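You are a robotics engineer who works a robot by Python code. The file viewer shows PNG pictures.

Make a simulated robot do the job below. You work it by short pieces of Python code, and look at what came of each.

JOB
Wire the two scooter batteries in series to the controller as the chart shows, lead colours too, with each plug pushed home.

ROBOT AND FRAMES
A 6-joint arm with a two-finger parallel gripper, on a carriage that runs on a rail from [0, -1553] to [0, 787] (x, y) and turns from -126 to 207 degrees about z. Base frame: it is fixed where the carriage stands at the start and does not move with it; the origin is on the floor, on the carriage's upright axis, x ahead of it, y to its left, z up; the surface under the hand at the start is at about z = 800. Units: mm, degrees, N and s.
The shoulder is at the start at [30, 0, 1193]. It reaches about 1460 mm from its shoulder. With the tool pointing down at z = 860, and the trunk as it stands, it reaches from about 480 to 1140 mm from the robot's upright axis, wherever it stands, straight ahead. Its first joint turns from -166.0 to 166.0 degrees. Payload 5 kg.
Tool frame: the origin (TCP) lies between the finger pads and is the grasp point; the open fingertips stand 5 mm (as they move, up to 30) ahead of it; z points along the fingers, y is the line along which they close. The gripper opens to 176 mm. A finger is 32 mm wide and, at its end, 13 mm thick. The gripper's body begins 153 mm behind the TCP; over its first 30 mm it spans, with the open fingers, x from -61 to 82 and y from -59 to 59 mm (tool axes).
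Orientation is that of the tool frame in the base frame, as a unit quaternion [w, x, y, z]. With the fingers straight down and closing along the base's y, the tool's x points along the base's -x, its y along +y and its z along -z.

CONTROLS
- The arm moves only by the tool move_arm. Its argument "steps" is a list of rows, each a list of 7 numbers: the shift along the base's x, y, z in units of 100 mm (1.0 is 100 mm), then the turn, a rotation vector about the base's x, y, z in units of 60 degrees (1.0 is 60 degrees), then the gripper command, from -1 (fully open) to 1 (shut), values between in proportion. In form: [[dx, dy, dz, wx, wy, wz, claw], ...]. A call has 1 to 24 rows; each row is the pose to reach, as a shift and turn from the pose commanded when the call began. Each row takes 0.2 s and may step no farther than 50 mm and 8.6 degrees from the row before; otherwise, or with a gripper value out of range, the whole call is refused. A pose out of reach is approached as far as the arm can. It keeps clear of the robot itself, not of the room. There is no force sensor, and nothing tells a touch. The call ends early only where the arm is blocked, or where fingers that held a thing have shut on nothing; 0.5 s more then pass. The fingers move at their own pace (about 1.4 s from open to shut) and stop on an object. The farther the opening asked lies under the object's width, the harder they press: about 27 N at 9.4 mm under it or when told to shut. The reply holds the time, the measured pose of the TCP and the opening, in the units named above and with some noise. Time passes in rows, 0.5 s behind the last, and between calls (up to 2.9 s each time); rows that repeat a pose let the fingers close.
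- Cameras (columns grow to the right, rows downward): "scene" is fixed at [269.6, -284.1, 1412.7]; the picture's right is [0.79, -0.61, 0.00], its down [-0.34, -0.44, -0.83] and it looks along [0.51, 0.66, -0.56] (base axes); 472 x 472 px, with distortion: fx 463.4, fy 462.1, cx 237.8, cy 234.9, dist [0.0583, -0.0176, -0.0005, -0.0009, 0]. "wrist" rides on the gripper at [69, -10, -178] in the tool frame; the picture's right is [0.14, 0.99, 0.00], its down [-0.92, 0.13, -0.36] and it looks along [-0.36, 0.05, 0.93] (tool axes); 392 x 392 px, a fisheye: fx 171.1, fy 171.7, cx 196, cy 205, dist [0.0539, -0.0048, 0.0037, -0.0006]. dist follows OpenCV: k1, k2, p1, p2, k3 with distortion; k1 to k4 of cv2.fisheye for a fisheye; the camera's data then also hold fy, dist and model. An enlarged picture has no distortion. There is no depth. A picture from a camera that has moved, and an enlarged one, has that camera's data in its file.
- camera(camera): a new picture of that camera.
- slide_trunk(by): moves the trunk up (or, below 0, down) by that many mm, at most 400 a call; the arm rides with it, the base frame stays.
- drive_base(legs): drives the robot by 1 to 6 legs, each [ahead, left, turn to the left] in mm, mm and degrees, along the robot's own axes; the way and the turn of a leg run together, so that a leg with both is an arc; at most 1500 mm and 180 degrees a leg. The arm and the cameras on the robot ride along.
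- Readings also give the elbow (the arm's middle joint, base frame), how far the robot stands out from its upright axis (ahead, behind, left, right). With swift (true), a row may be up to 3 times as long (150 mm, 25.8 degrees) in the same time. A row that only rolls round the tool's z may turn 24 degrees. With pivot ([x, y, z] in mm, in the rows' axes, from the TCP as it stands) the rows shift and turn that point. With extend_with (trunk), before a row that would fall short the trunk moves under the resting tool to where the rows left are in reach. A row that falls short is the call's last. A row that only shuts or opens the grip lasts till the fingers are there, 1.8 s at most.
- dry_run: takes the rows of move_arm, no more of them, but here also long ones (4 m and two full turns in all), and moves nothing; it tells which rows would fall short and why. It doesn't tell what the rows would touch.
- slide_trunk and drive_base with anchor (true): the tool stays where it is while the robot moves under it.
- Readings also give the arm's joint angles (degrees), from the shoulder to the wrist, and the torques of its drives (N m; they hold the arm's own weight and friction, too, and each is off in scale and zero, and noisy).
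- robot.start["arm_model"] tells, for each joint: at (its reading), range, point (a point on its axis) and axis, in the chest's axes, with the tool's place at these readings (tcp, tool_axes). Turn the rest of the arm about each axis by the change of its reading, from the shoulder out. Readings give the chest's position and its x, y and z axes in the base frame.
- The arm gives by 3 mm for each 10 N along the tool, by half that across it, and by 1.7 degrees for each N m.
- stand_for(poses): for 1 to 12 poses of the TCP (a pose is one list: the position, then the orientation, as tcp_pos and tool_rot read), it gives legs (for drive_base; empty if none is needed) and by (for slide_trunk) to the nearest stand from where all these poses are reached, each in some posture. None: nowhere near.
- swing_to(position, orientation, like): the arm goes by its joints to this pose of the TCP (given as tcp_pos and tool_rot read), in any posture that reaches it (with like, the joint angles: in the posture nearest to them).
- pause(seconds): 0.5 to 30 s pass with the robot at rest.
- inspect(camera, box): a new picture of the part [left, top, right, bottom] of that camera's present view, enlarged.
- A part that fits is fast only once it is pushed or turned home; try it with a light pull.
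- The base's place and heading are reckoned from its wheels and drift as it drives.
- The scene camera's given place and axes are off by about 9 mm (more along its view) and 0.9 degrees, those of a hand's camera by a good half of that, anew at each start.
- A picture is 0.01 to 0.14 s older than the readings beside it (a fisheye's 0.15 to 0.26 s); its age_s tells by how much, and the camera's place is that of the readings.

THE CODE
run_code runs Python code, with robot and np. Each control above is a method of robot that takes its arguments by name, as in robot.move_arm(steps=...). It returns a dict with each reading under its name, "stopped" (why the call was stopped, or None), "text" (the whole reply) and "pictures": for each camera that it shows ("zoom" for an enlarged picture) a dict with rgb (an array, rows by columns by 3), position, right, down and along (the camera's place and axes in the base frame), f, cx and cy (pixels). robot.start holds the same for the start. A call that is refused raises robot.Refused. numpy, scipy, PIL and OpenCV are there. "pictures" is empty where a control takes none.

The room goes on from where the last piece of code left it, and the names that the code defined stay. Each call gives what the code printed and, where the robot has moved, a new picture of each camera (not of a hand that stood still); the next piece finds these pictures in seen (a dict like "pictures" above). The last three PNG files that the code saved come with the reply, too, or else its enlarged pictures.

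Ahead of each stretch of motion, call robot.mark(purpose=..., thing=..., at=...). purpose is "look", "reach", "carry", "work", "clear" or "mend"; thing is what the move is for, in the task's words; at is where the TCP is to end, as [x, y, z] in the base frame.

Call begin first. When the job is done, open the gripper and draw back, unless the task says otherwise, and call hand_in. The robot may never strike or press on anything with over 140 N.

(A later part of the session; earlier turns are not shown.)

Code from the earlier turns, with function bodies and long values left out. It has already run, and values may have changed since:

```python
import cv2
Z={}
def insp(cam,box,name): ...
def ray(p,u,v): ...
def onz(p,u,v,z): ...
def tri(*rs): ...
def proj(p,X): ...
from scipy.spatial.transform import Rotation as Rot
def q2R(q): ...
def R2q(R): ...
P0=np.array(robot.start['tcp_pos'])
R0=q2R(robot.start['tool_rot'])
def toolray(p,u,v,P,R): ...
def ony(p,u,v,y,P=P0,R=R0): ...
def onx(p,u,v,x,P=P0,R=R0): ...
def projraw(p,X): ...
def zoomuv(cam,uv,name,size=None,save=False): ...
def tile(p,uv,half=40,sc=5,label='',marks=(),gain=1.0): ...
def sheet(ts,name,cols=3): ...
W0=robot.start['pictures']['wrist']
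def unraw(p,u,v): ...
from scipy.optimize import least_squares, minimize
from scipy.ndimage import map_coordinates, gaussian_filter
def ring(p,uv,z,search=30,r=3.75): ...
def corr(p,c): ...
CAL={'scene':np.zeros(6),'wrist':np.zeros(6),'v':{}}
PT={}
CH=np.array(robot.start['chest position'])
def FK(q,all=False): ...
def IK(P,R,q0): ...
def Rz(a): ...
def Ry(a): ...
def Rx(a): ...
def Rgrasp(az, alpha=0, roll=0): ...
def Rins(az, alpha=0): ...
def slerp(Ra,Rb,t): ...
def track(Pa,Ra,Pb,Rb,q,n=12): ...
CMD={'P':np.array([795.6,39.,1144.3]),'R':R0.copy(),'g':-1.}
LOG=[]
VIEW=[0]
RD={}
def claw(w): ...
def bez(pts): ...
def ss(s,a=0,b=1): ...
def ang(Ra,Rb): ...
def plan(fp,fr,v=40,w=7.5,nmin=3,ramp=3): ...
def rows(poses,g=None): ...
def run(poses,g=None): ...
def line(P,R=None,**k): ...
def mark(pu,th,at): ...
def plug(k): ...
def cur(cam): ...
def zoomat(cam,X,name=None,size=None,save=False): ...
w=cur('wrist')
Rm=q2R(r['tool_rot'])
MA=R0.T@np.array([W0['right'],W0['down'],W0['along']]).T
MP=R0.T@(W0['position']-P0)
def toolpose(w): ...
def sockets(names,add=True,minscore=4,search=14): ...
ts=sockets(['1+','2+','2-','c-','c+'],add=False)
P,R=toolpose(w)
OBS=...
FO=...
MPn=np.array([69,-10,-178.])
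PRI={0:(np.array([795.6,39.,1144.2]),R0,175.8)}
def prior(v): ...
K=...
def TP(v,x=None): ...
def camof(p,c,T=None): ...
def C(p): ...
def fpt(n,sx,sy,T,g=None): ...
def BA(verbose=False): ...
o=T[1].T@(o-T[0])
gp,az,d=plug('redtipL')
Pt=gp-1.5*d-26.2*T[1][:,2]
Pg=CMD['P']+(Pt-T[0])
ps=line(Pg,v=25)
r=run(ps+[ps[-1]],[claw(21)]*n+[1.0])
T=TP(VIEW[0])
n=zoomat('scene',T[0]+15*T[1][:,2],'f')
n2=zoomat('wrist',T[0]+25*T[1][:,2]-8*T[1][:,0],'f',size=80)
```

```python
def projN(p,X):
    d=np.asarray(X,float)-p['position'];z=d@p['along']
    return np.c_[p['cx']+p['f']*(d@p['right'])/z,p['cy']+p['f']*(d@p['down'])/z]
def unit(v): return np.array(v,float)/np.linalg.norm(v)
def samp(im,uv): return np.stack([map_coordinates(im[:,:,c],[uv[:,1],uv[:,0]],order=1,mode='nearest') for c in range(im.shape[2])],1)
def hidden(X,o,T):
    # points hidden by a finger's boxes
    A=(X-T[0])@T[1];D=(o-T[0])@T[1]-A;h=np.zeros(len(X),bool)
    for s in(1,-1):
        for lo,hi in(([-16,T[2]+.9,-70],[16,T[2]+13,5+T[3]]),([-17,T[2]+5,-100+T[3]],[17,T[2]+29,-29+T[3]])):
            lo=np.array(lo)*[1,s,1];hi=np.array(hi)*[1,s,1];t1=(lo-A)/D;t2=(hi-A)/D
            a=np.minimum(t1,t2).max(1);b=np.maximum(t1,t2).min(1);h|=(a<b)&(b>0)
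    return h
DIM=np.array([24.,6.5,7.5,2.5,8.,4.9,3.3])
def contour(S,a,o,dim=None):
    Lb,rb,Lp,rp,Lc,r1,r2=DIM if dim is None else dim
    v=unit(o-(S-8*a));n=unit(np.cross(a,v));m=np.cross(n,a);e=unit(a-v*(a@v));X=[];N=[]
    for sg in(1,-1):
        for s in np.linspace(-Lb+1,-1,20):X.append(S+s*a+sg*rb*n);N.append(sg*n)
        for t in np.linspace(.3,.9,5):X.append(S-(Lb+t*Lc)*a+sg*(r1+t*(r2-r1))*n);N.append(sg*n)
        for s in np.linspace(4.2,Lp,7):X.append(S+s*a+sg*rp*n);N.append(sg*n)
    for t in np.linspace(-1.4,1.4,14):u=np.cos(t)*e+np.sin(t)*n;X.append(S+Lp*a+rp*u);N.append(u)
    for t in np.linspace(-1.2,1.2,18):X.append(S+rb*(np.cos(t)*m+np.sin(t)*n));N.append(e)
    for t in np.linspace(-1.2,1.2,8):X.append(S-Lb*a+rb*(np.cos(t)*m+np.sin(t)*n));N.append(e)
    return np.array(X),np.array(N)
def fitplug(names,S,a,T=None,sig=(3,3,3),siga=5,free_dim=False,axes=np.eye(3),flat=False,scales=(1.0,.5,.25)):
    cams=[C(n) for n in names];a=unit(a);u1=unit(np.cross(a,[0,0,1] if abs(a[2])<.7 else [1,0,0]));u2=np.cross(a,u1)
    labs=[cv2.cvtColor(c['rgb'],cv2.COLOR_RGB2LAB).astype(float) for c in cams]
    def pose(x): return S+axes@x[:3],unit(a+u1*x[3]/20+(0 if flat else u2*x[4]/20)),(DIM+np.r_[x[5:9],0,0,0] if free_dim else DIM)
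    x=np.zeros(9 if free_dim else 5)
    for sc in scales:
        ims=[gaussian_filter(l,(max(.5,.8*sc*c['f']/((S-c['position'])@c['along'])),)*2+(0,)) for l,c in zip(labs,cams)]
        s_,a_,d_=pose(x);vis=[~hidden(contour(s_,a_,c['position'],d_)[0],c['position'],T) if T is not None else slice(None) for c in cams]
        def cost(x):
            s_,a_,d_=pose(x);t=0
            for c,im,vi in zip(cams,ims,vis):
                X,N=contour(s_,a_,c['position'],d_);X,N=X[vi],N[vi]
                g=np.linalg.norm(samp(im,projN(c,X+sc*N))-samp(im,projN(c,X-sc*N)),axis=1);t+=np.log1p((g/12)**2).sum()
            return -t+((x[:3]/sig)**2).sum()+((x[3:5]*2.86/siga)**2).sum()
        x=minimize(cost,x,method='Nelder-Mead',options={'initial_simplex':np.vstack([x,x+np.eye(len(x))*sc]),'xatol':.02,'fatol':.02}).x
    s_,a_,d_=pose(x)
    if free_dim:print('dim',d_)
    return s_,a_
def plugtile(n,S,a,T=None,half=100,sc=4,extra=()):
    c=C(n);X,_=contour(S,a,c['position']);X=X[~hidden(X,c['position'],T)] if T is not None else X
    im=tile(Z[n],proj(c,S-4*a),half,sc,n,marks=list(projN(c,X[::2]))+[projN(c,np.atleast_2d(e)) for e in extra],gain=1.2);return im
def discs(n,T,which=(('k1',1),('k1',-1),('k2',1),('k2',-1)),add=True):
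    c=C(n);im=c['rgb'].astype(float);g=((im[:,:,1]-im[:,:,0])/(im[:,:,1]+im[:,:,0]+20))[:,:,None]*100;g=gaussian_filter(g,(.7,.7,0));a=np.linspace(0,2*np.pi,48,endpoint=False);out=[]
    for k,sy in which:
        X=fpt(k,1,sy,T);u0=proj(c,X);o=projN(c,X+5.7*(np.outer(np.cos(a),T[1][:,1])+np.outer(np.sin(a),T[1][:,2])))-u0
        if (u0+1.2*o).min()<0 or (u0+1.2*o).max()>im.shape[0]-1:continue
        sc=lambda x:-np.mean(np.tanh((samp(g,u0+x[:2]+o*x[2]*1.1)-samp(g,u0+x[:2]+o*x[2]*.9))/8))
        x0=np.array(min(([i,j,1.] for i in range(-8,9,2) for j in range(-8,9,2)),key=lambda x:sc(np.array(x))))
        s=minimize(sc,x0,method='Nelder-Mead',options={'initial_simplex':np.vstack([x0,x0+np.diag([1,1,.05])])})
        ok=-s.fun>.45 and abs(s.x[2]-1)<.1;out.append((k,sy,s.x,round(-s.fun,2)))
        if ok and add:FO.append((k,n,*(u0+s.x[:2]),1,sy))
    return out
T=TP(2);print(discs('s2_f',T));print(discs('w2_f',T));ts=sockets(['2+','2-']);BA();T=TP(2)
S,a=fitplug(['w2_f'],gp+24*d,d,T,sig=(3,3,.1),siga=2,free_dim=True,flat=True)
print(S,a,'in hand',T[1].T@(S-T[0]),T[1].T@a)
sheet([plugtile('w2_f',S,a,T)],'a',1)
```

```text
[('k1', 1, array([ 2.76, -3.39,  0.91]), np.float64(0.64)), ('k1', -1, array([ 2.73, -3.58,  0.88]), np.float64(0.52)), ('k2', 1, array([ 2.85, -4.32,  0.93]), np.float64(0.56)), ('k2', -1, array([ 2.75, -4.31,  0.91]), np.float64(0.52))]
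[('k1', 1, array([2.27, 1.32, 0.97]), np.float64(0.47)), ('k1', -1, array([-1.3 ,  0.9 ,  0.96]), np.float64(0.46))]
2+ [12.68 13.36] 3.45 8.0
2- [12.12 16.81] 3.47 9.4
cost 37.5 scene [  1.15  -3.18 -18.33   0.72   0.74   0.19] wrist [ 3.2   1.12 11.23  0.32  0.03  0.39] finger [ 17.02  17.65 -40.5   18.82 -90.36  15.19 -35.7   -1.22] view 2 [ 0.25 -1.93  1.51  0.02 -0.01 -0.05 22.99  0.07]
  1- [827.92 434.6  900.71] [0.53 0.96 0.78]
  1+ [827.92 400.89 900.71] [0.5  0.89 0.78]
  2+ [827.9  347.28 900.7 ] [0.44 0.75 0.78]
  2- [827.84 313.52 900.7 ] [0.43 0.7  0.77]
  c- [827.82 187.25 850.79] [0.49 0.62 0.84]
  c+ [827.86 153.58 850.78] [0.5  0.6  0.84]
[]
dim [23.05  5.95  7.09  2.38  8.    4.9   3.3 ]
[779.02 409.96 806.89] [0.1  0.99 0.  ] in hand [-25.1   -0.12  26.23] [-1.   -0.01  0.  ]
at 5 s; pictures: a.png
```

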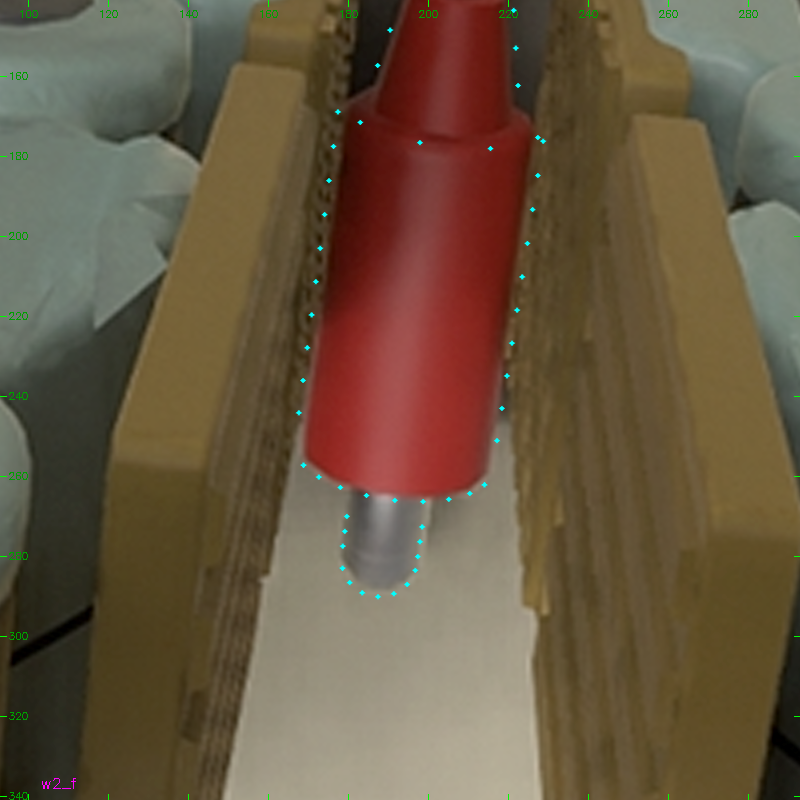

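```python
DIM=np.array([23.,6.,7.1,2.4,8.,4.2,2.9]);PIN=9.5
BOX={'bat1':([813,385,800],[965,450,901]),'bat2':([813,297,800],[965,363,901]),'clamp':([905,272,800],[940,470,915]),'ctrl':([810,119,800],[962,221,851]),'table':([600,-900,700],[1200,612,800.8]),'chart':([1020,60,800],[1220,520,1230]),'plate':([805,101,800],[975,470,806]),'drum':([790,-215,800],[915,-88,880]),'ring':([615,-215,800],[735,-100,860])}
def boxpts(lo,hi,st=8):
    ax=[np.linspace(l,h,max(2,int(abs(h-l)/st)+1)) for l,h in zip(lo,hi)];return np.stack(np.meshgrid(*ax),-1).reshape(-1,3)
def gpts(w):
    h=w/2;F=np.vstack([boxpts([-16,h,-66],[16,h+13,28.5],6),boxpts([-17,h+5,-78],[17,h+30,-8]),boxpts([-16,h+5,-153],[16,55,-78])]);F=np.vstack([F,F*[1,-1,1]])
    return {'fing':F,'body':np.vstack([boxpts([-61,-59,-270],[82,59,-153],12),boxpts([60,-30,-200],[100,10,-160],12)]),'wrist':boxpts([-70,-70,-410],[70,70,-270],20)}
def clear(poses,w,hold=None,lim=25):
    G_=gpts(w);res={}
    if hold is not None:G_['plug']=boxpts(hold+[-PIN,-6,-6],hold+[23,6,6],5)
    for i,(P,R) in enumerate(poses):
        for gn,pts in G_.items():
            X=P+pts@R.T
            for bn,(lo,hi) in BOX.items():
                q=np.maximum(np.array(lo)-X,X-np.array(hi));dd=(np.linalg.norm(np.maximum(q,0),axis=1)+np.minimum(q.max(1),0)).min()
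                if dd<min(lim,res.get((gn,bn),(1e9,))[0]):res[(gn,bn)]=(round(float(dd),1),i)
    q=np.array(LOG[-1]['joint angles']);Q=[q]
    for P,R in poses:q,e=IK(P,R,q);Q.append(q)
    Q=np.array(Q);print(len(poses),'rows',res,'\n q end',Q[-1],'min q5',Q[:,5].min().round(),'max step',np.abs(np.diff(Q,axis=0)).max(0))
    if len(poses)<=24:print(robot.dry_run(steps=rows(poses))['text'])
def carry(ctrl,Rb,H,rs=(0,1),Rm=None,**k):
    Ra=CMD['R'].copy();S0_=CMD['P']+Ra@H;f=bez([S0_]+list(ctrl))
    def fr(s):
        t=np.clip((s-rs[0])/(rs[1]-rs[0]),0,1);t=.5*t+.5*ss(t)
        return slerp(Ra,Rb,t) if Rm is None else slerp(slerp(Ra,Rm,t),slerp(Rm,Rb,t),t)
    return plan(lambda s:f(s)-fr(s)@H,fr,**k)
H=T[1].T@(S-T[0]);HA=T[1].T@a
tgt=PT['2+']+[0,0,PIN+6]
ps=carry([(760,410,910),(755,395,975),tgt+[0,0,45],tgt],Rins(-60),H,rs=(.03,.85))
clear(ps,12,H)
```

```text
16 rows {('fing', 'bat1'): (6.1, 0), ('fing', 'bat2'): (10.1, 0), ('fing', 'table'): (13.0, 0), ('fing', 'plate'): (16.4, 0), ('plug', 'table'): (11.1, 0), ('plug', 'plate'): (21.7, 0), ('plug', 'bat2'): (5.7, 15)} 
 q end [-46.82  73.85   0.    77.2  -75.18  98.06 -27.91] min q5 22.0 max step [2.7  3.24 0.   2.28 8.02 7.58 6.39]
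every row is in reach
at 5 s; pictures: scene, wrist
```

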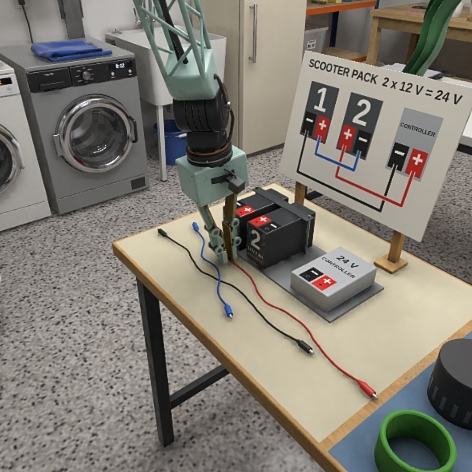

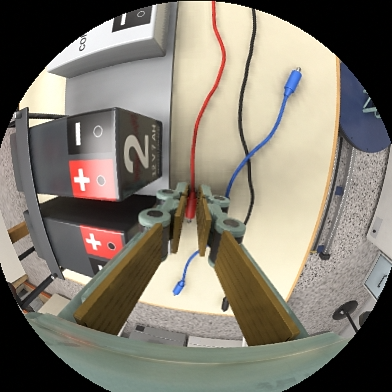

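```python
mark('carry','red lead, plug for battery 2 +',ps[-1][0]);r=run(ps)
def circ(X,r=3.5): t=np.linspace(0,2*np.pi,30);return X+r*np.c_[np.cos(t),np.sin(t),0*t]
def look(k,H,HA=(-1,0,0),sig=(2,1.5,3),dofit=True):
    T=TP(VIEW[0]);S=T[0]+T[1]@H;a=T[1]@np.array(HA)
    n1=zoomat('scene',S+[0,0,15]-20*T[1][:,2],'p');n2=zoomat('wrist',S+[0,0,12],'p',size=66)
    print('discs',discs(n1,T))
    sheet([tile(Z[n1],(236,236),236,2,n1),tile(Z[n2],(196,196),196,2,n2)],'b',2)
    sheet([plugtile(n1,S,a,T,60,6,[circ(PT[k])]),plugtile(n2,S,a,T,90,4,[circ(PT[k])])],'a',2)
    return n1,n2
n1,n2=look('2+',H)
```

```text
16 rows; t 9.1 stopped None tcp [815.3, 370.9, 940.3] err [ 0.62  0.96 -0.99] rot err [-0.04 -0.07 -0.05] width 12.1 q [-46.8, 73.9, 0.0, 77.0, -75.2, 98.2, -27.9] tq [0.04, -87.4, 4.21, -12.33, -1.6, 2.8, 0.3]
discs [('k1', 1, array([0.72, 2.09, 0.86]), np.float64(0.45)), ('k1', -1, array([0.9 , 2.7 , 0.86]), np.float64(0.41)), ('k2', 1, array([1.26, 1.95, 0.87]), np.float64(0.43)), ('k2', -1, array([1.36, 2.45, 0.86]), np.float64(0.42))]
at 9 s; pictures: scene, wrist, b.png, a.png
```

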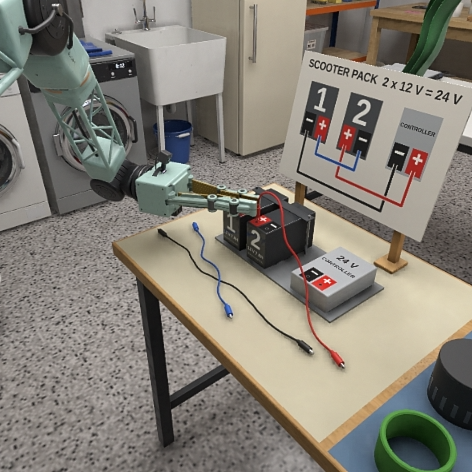

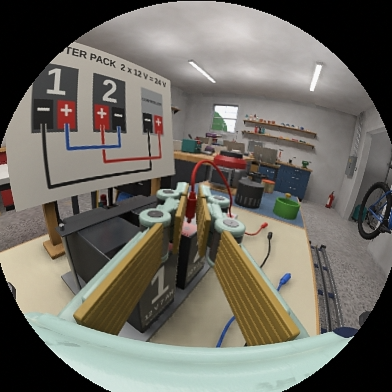

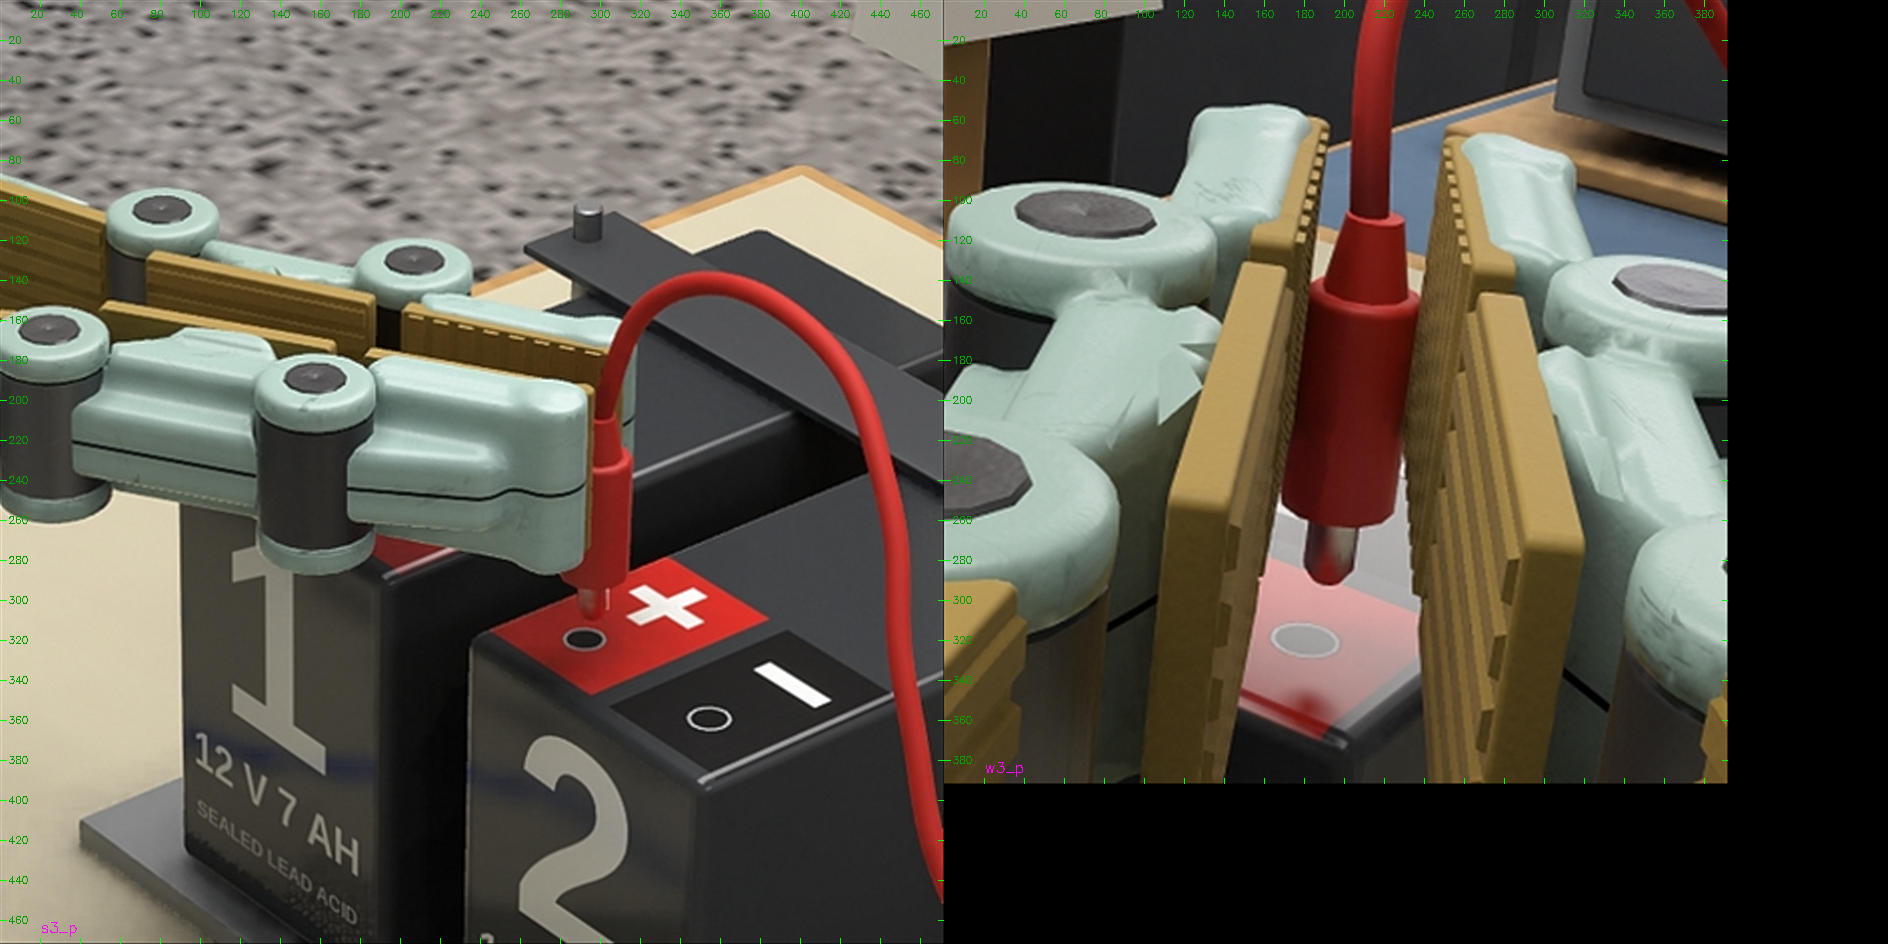

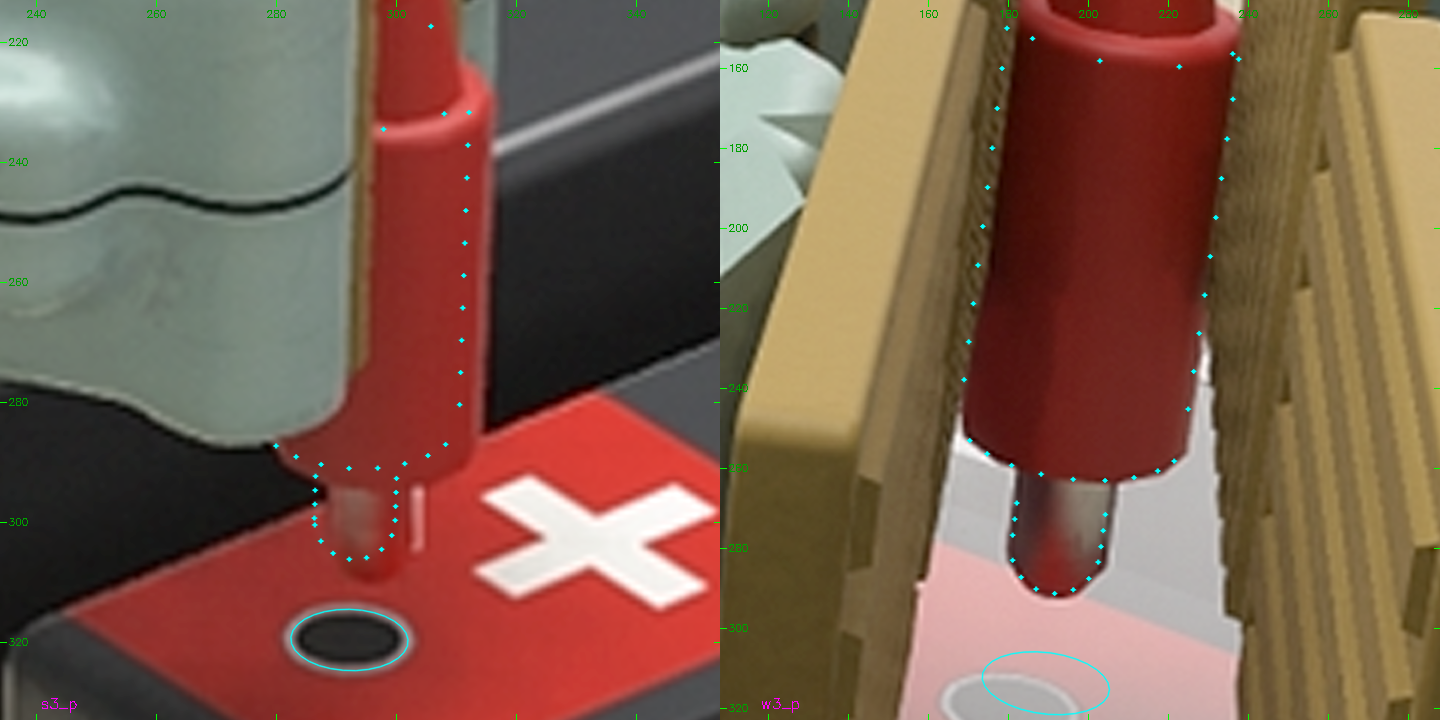

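```python
def discs(n,T,which=(('k1',1),('k1',-1),('k2',1),('k2',-1)),add=True):
    c=C(n);im=c['rgb'].astype(float);g=((im[:,:,1]-im[:,:,0])/(im[:,:,1]+im[:,:,0]+20))[:,:,None]*100;g=gaussian_filter(g,(.7,.7,0));a=np.linspace(0,2*np.pi,48,endpoint=False);out=[]
    for k,sy in which:
        X=fpt(k,1,sy,T);u0=proj(c,X);o=projN(c,X+5.2*(np.outer(np.cos(a),T[1][:,1])+np.outer(np.sin(a),T[1][:,2])))-u0
        if (u0+1.2*o).min()<0 or (u0+1.2*o).max()>im.shape[0]-1 or (c['position']-X)@T[1][:,0]<0:continue
        sc=lambda x:-np.mean(np.tanh((samp(g,u0+x[:2]+o*x[2]*1.12)-samp(g,u0+x[:2]+o*x[2]*.88))/8))
        x0=np.array(min(([i,j,1.] for i in range(-8,9,2) for j in range(-8,9,2)),key=lambda x:sc(np.array(x))))
        s=minimize(sc,x0,method='Nelder-Mead',options={'initial_simplex':np.vstack([x0,x0+np.diag([1,1,.05])])})
        ok=-s.fun>.4 and abs(s.x[2]-1)<.12;out.append((k,sy,s.x,float(round(-s.fun,2))))
        if ok and add:FO.append((k,n,*(u0+s.x[:2]),1,sy))
    return out
def measure(k,n1,n2,H,scene=True):
    c=C(n2);uv,rr,s=ring(c,proj(c,PT[k]),PT[k][2],22,3.5);print('ring',uv,rr,s)
    if s>3 and not any(o[1]==n2 for o in OBS):OBS.append((k,n2,*uv,.5))
    BA();T=TP(VIEW[0])
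    S,a=fitplug([n1,n2] if scene else [n2],T[0]+T[1]@H,-T[1][:,0],T,sig=(2,1,2 if scene else .3),axes=T[1],siga=3 if scene else .7)
    print('in hand',T[1].T@(S-T[0]),T[1].T@a,'axis',a,'ball - socket',S+7.1*a-PT[k],'shoulder - socket',S-PT[k],'hand-cmd',T[0]-CMD['P'])
    sheet([plugtile(n1,S,a,T,60,6,[circ(PT[k])]),plugtile(n2,S,a,T,100,4,[circ(PT[k])])],'a',2)
    return S,a,T
print(discs(n1,TP(3)));S,a,T=measure('2+',n1,n2,H)
```

```text
[('k1', 1, array([0.78, 2.07, 0.94]), 0.5), ('k1', -1, array([0.87, 2.63, 0.95]), 0.46), ('k2', 1, array([1.26, 1.88, 0.96]), 0.48), ('k2', -1, array([1.45, 2.5 , 0.94]), 0.47)]
ring [180.3  319.78] 3.5313295155727724 4.680269195802851
cost 27.4 scene [  0.8   -1.87 -21.55   0.77   0.69   0.15] wrist [ 2.81  1.2  10.81  0.28  0.14  0.37] finger [ 16.73  17.95 -40.4   19.1  -90.51  15.2  -35.96  -1.33] view 3 [-0.11 -0.44 -0.43 -0.04 -0.02  0.01 22.97 -0.09]
  1- [828.39 437.33 899.27] [0.46 0.54 0.46]
  1+ [828.41 403.38 899.27] [0.43 0.5  0.46]
  2+ [828.41 349.37 899.25] [0.35 0.38 0.45]
  2- [828.38 315.37 899.27] [0.36 0.37 0.46]
  c- [828.5  188.47 848.99] [0.43 0.43 0.55]
  c+ [828.57 154.6  848.97] [0.44 0.44 0.55]
[]
in hand [-25.74   0.13  26.26] [-1.   -0.   -0.03] axis [-0.01  0.03 -1.  ] ball - socket [-0.55 -2.24  8.57] shoulder - socket [-0.48 -2.44 15.66] hand-cmd [ 0.2  -0.15 -0.7 ]
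at 9 s; pictures: a.png
```

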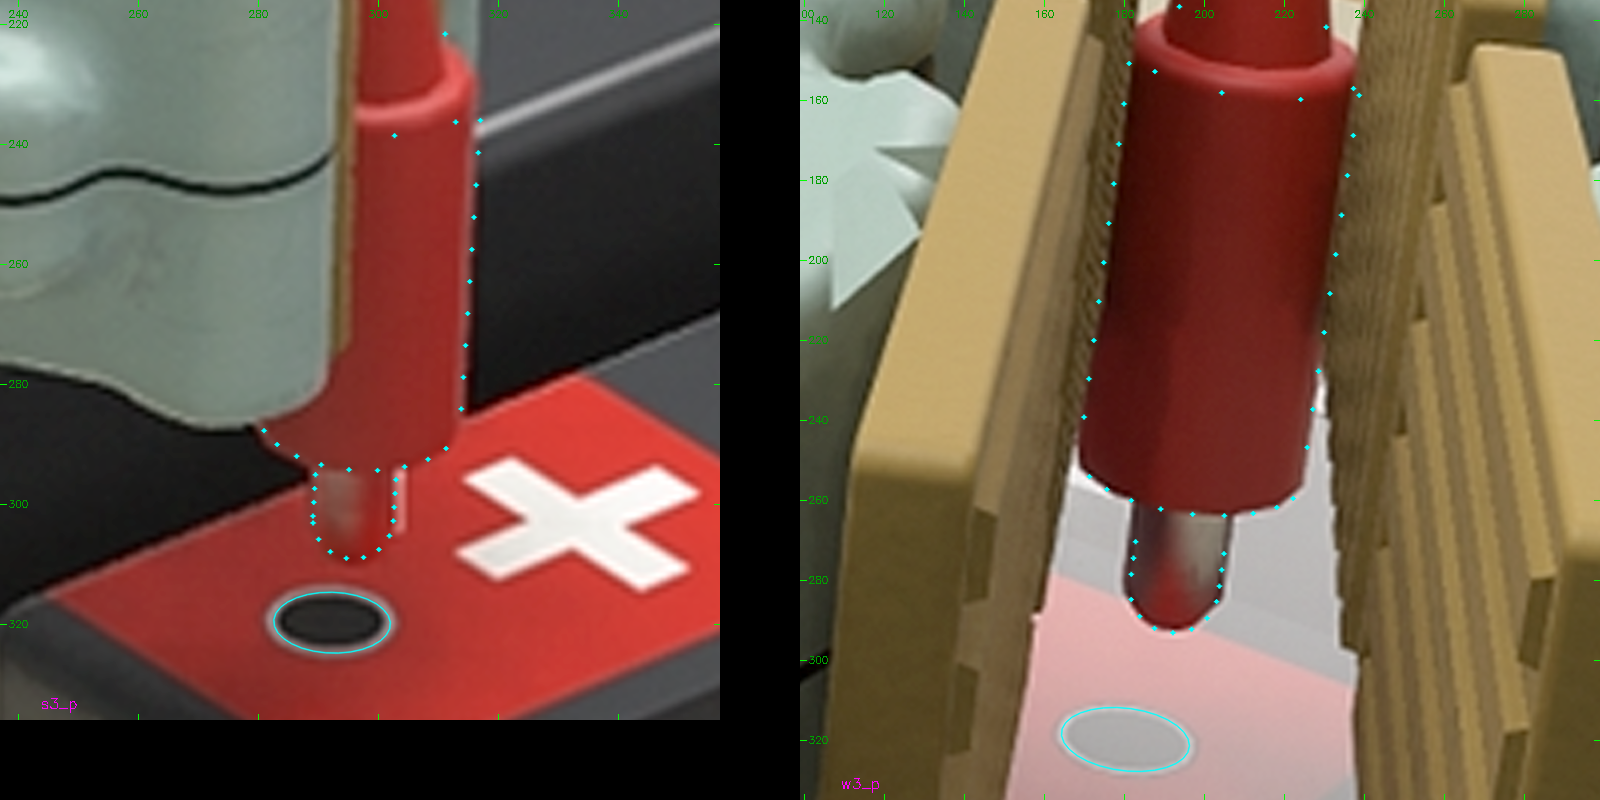

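```python
DIM=np.array([24.,6.,7.,2.5,8.,4.2,2.9])
def insert(k,S,a,T,over=2.0):
    rv=np.cross(a,[0,0,-1]);dR=Rot.from_rotvec(.8*rv).as_matrix();R=dR@CMD['R'];B=S+4*a
    base=CMD['P']+(PT[k]-[0,0,4]-dR@(B-T[0])-T[0]);h=(S-PT[k])[2]
    hs=[max(h-2.5,11.5),10.3,7.5,4,1,-over/2,-over]
    return [(base+[0,0,z],R) for z in hs],base
def seat(k,H,scene=True,sig=(3,1.5,2)):
    T=TP(VIEW[0]);S=PT[k]+[0,0,.5]
    n1=zoomat('scene',S+[0,0,15]-20*T[1][:,2],'p');n2=zoomat('wrist',S+[0,0,12],'p',size=66)
    Ss,as_=fitplug([n1],S,(0,0,-1),T,sig=(.3,.3,4),siga=3)
    Sw,aw=fitplug([n2],T[0]+T[1]@H,-T[1][:,0],T,sig=(3,1,.1),axes=T[1],siga=1)
    print('scene: shoulder - socket',Ss-PT[k],as_,' wrist: in hand',T[1].T@(Sw-T[0]),'was',H,'hand-cmd',T[0]-CMD['P'])
    sheet([tile(Z[n1],proj(C(n1),S+[0,0,6]),60,6,n1,gain=1.3),tile(Z[n2],proj(C(n2),S+[0,0,6]),90,4,n2,gain=1.3)],'a',2)
H=T[1].T@(S-T[0]);ps,base=insert('2+',S,a,T)
mark('work','red lead, plug into battery 2 +',ps[-1][0]);r=run(ps);seat('2+',H)
```

```text
7 rows; t 10.8 stopped None tcp [815.6, 372.3, 925.3] err [ 0.64 -0.62  2.29] rot err [-0.46 -0.13 -0.2 ] width 12.1 q [-46.9, 76.0, 0.0, 75.2, -75.8, 99.6, -28.2] tq [-0.6, -79.59, 4.86, -9.9, 0.19, -0.21, 0.48]
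scene: shoulder - socket [-0.56  0.43  0.77] [-0.05 -0.03 -1.  ]  wrist: in hand [-25.44   0.12  26.28] was [-25.74   0.13  26.26] hand-cmd [ 0.03 -0.03  2.74]
at 11 s; pictures: scene, wrist, a.png
```

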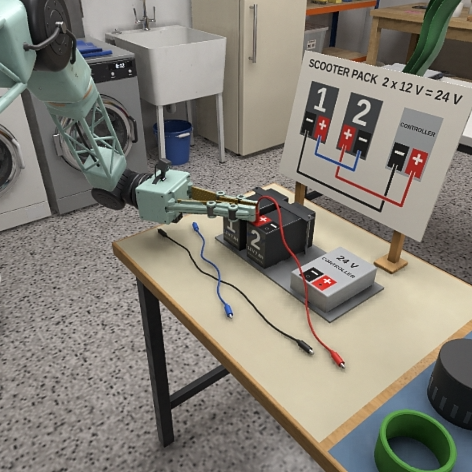

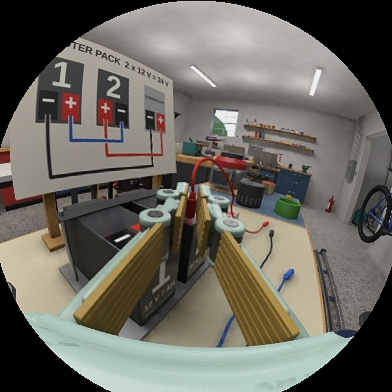

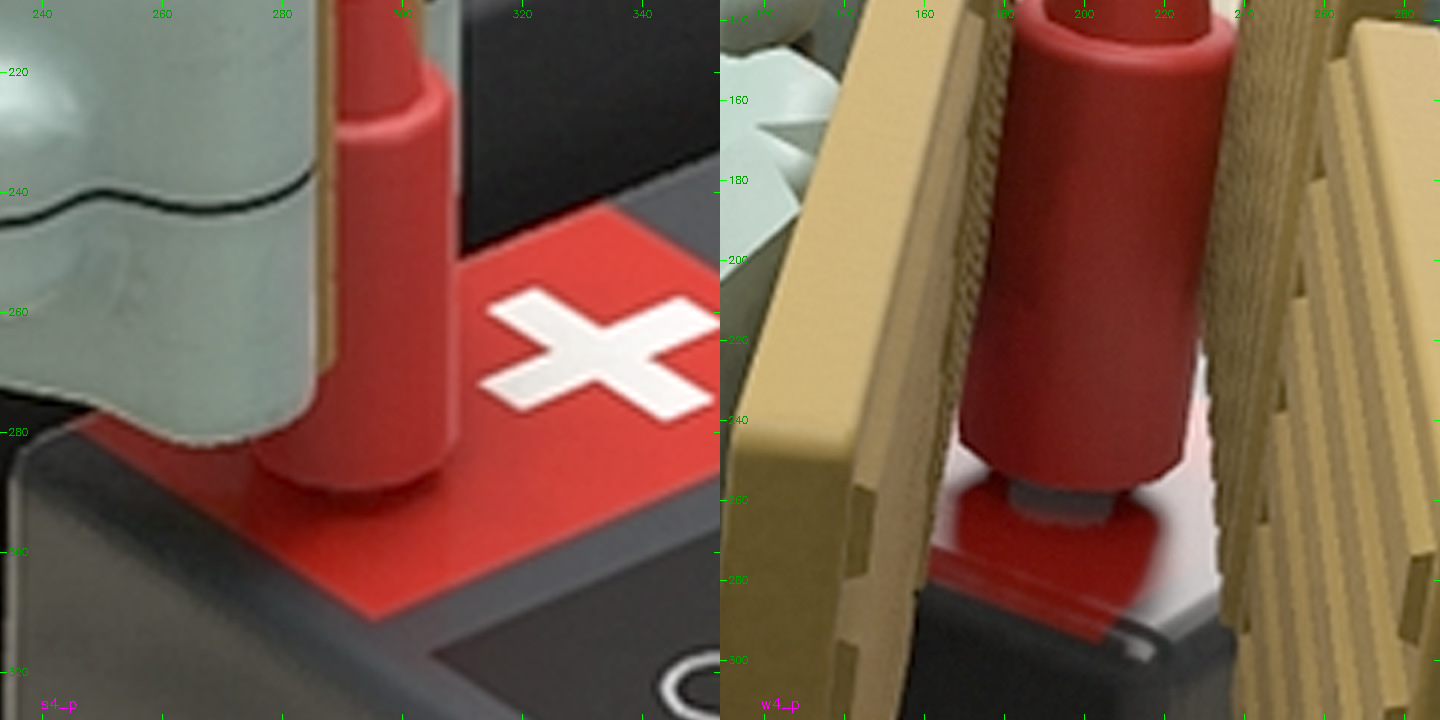

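```python
def handscene(n,T):
    # vertical offset of the hand as the scene camera sees it
    o=discs(n,T,add=False);o=[x for x in o if x[3]>.35];c=C(n);X=T[0];Jz=proj(c,X+[0,0,1])-proj(c,X)
    e=np.mean([x[2][:2] for x in o],0);return e,float(e@Jz/(Jz@Jz))
T=TP(4);e,dz=handscene('s4_p',T);print(e,dz,'shoulder',T[0]+T[1]@np.array([-25.44,.12,26.28])+[0,0,dz]-PT['2+'])
sheet([plugtile('s4_p',PT['2+']+[0,0,z],np.array([0,0,-1.]),T,45,6) for z in(0,1.5,3)],'a',3)
```

```text
[-4.45  0.15] -0.08905380216220402 shoulder [-0.19 -0.06  1.78]
at 11 s; pictures: a.png
```

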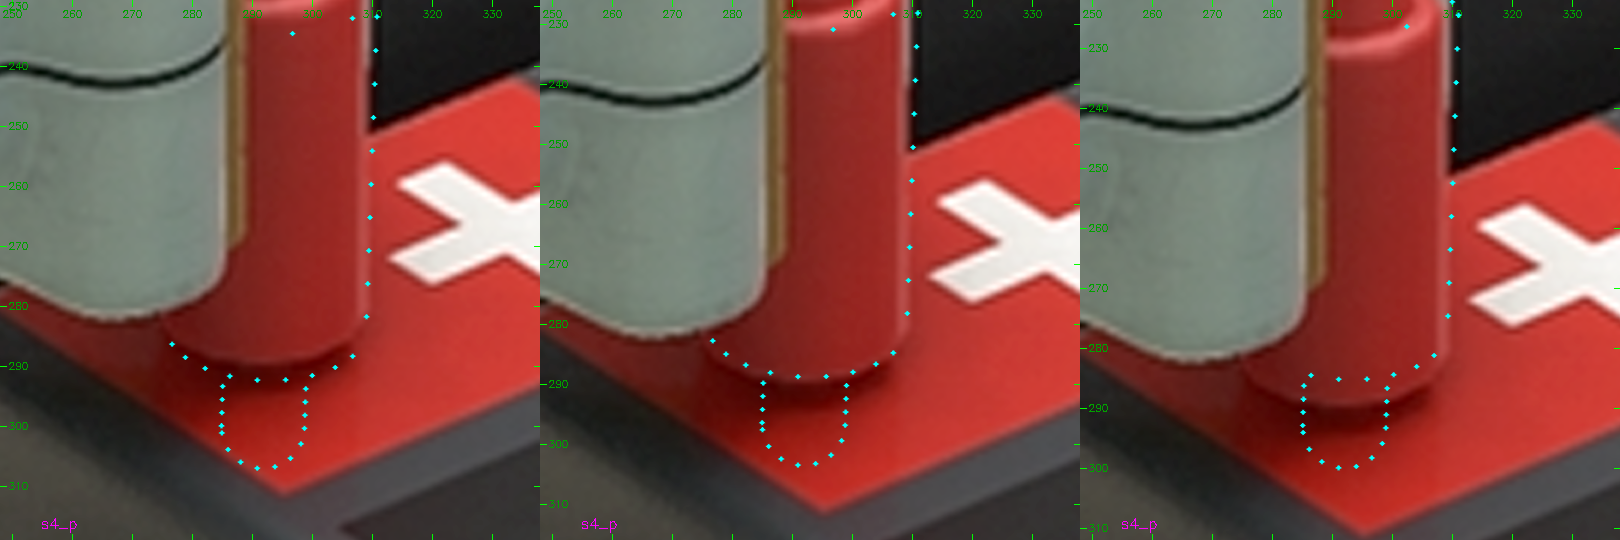

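```python
def seat(k,H,zs=(-1,0,1)):
    T=TP(VIEW[0]);S=PT[k]+[0,0,.5]
    n1=zoomat('scene',S+[0,0,15]-20*T[1][:,2],'p');n2=zoomat('wrist',S+[0,0,12],'p',size=66)
    Sw,aw=fitplug([n2],T[0]+T[1]@H,-T[1][:,0],T,sig=(3,1,.1),axes=T[1],siga=1)
    try:e,dz=handscene(n1,T)
    except Exception: e,dz=None,0
    print('shoulder - socket',Sw+[0,0,dz]-PT[k],'scene shift',e,' in hand',T[1].T@(Sw-T[0]),'was',H,'hand-cmd',T[0]+[0,0,dz]-CMD['P'])
    sheet([tile(Z[n1],proj(C(n1),S+[0,0,6]),50,6,n1,gain=1.3),plugtile(n1,PT[k],np.array([0,0,-1.]),T,50,6),tile(Z[n2],proj(C(n2),S+[0,0,6]),100,3,n2,gain=1.3)],'a',3)
R=CMD['R'];ps=[(base+[0,0,z],R) for z in(-3.5,-5,-6)]
mark('work','red lead, plug into battery 2 +',ps[-1][0]);r=run(ps);seat('2+',H)
```

```text
3 rows; t 11.6 stopped None tcp [815.3, 372.4, 924.8] err [ 0.34 -0.52  5.79] rot err [-0.54 -0.27 -0.2 ] width 12.1 q [-46.9, 76.3, 0.0, 75.0, -75.9, 99.8, -28.1] tq [-1.04, -71.25, 4.76, -9.71, 1.57, -2.72, 0.42]
shoulder - socket [-0.15  0.02  0.5 ] scene shift [-4.37  0.11]  in hand [-25.39   0.2   26.28] was [-25.74   0.13  26.26] hand-cmd [0.07 0.15 5.22]
at 12 s; pictures: scene, wrist, a.png
```

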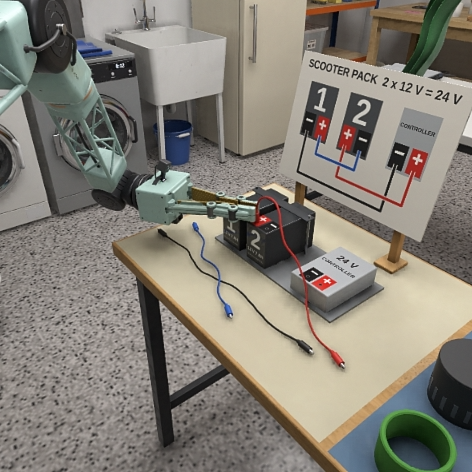

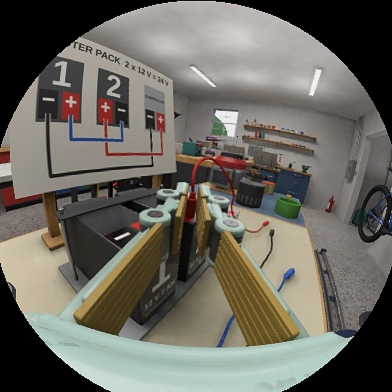

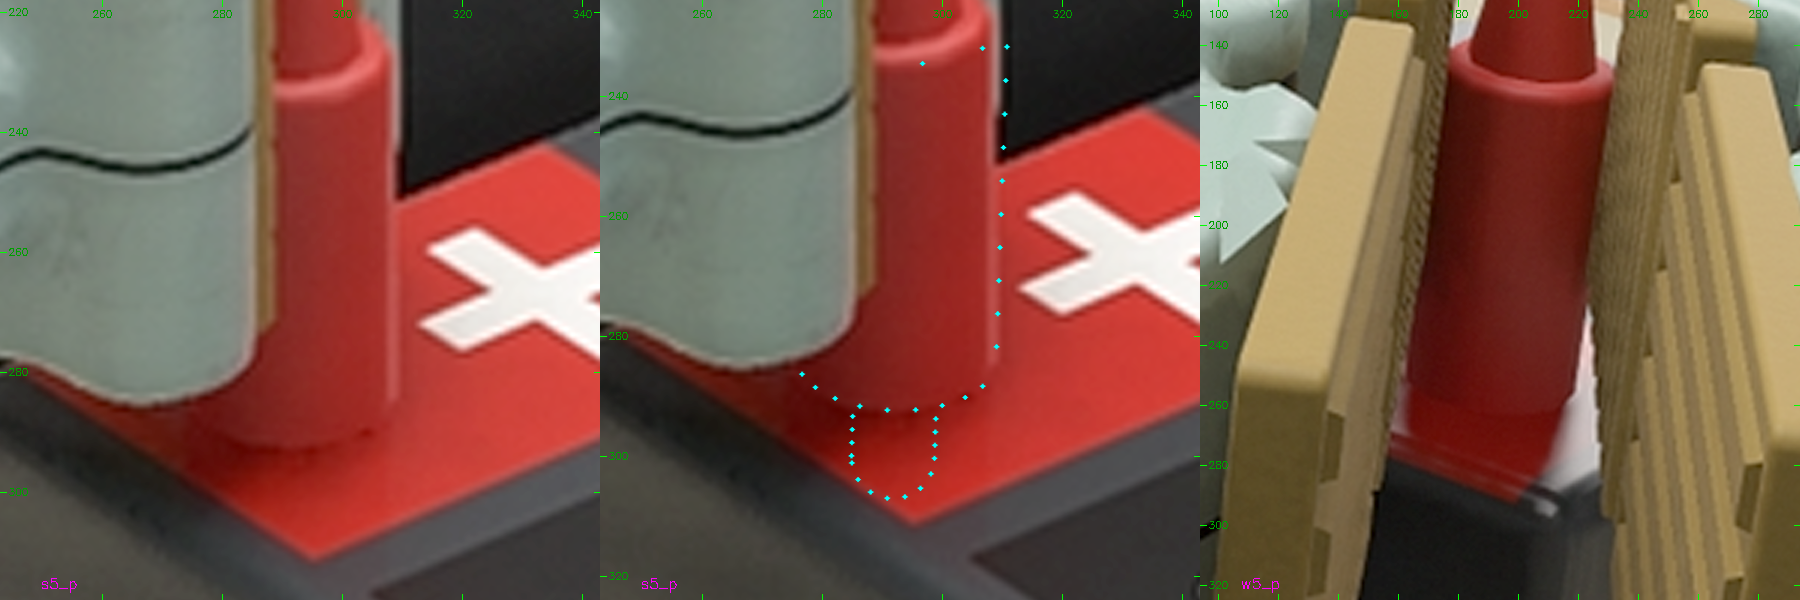

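```python
ps=[(base+[0,0,z],R) for z in(-2,1.6)]
mark('work','red lead, light pull at battery 2 +',ps[-1][0]);r=run(ps);seat('2+',H)
def wide(box,name,cam='scene'):
    p=insp(cam,box,name);p['cam']=cam;p['view']=VIEW[0];N=p['rgb'].shape[0]//2;sheet([tile(p,(N,N),N,2,name)],name,1);return p
wide([200,170,370,380],'sw');wide([150,140,300,290],'ww','wrist');pass
```

```text
2 rows; t 12.2 stopped None tcp [815.6, 372.0, 925.1] err [ 0.64 -0.92 -1.51] rot err [ 0.11  0.38 -0.1 ] width 12.1 q [-46.9, 75.8, 0.0, 75.5, -75.6, 99.1, -28.2] tq [-1.57, -87.82, 4.98, -12.41, -1.63, 3.27, 0.41]
shoulder - socket [0.26 0.03 0.24] scene shift [-5.19  1.03]  in hand [-25.4    0.19  26.28] was [-25.74   0.13  26.26] hand-cmd [ 0.68 -0.12 -2.26]
at 12 s; pictures: scene, wrist, a.png, sw.png, ww.png
```

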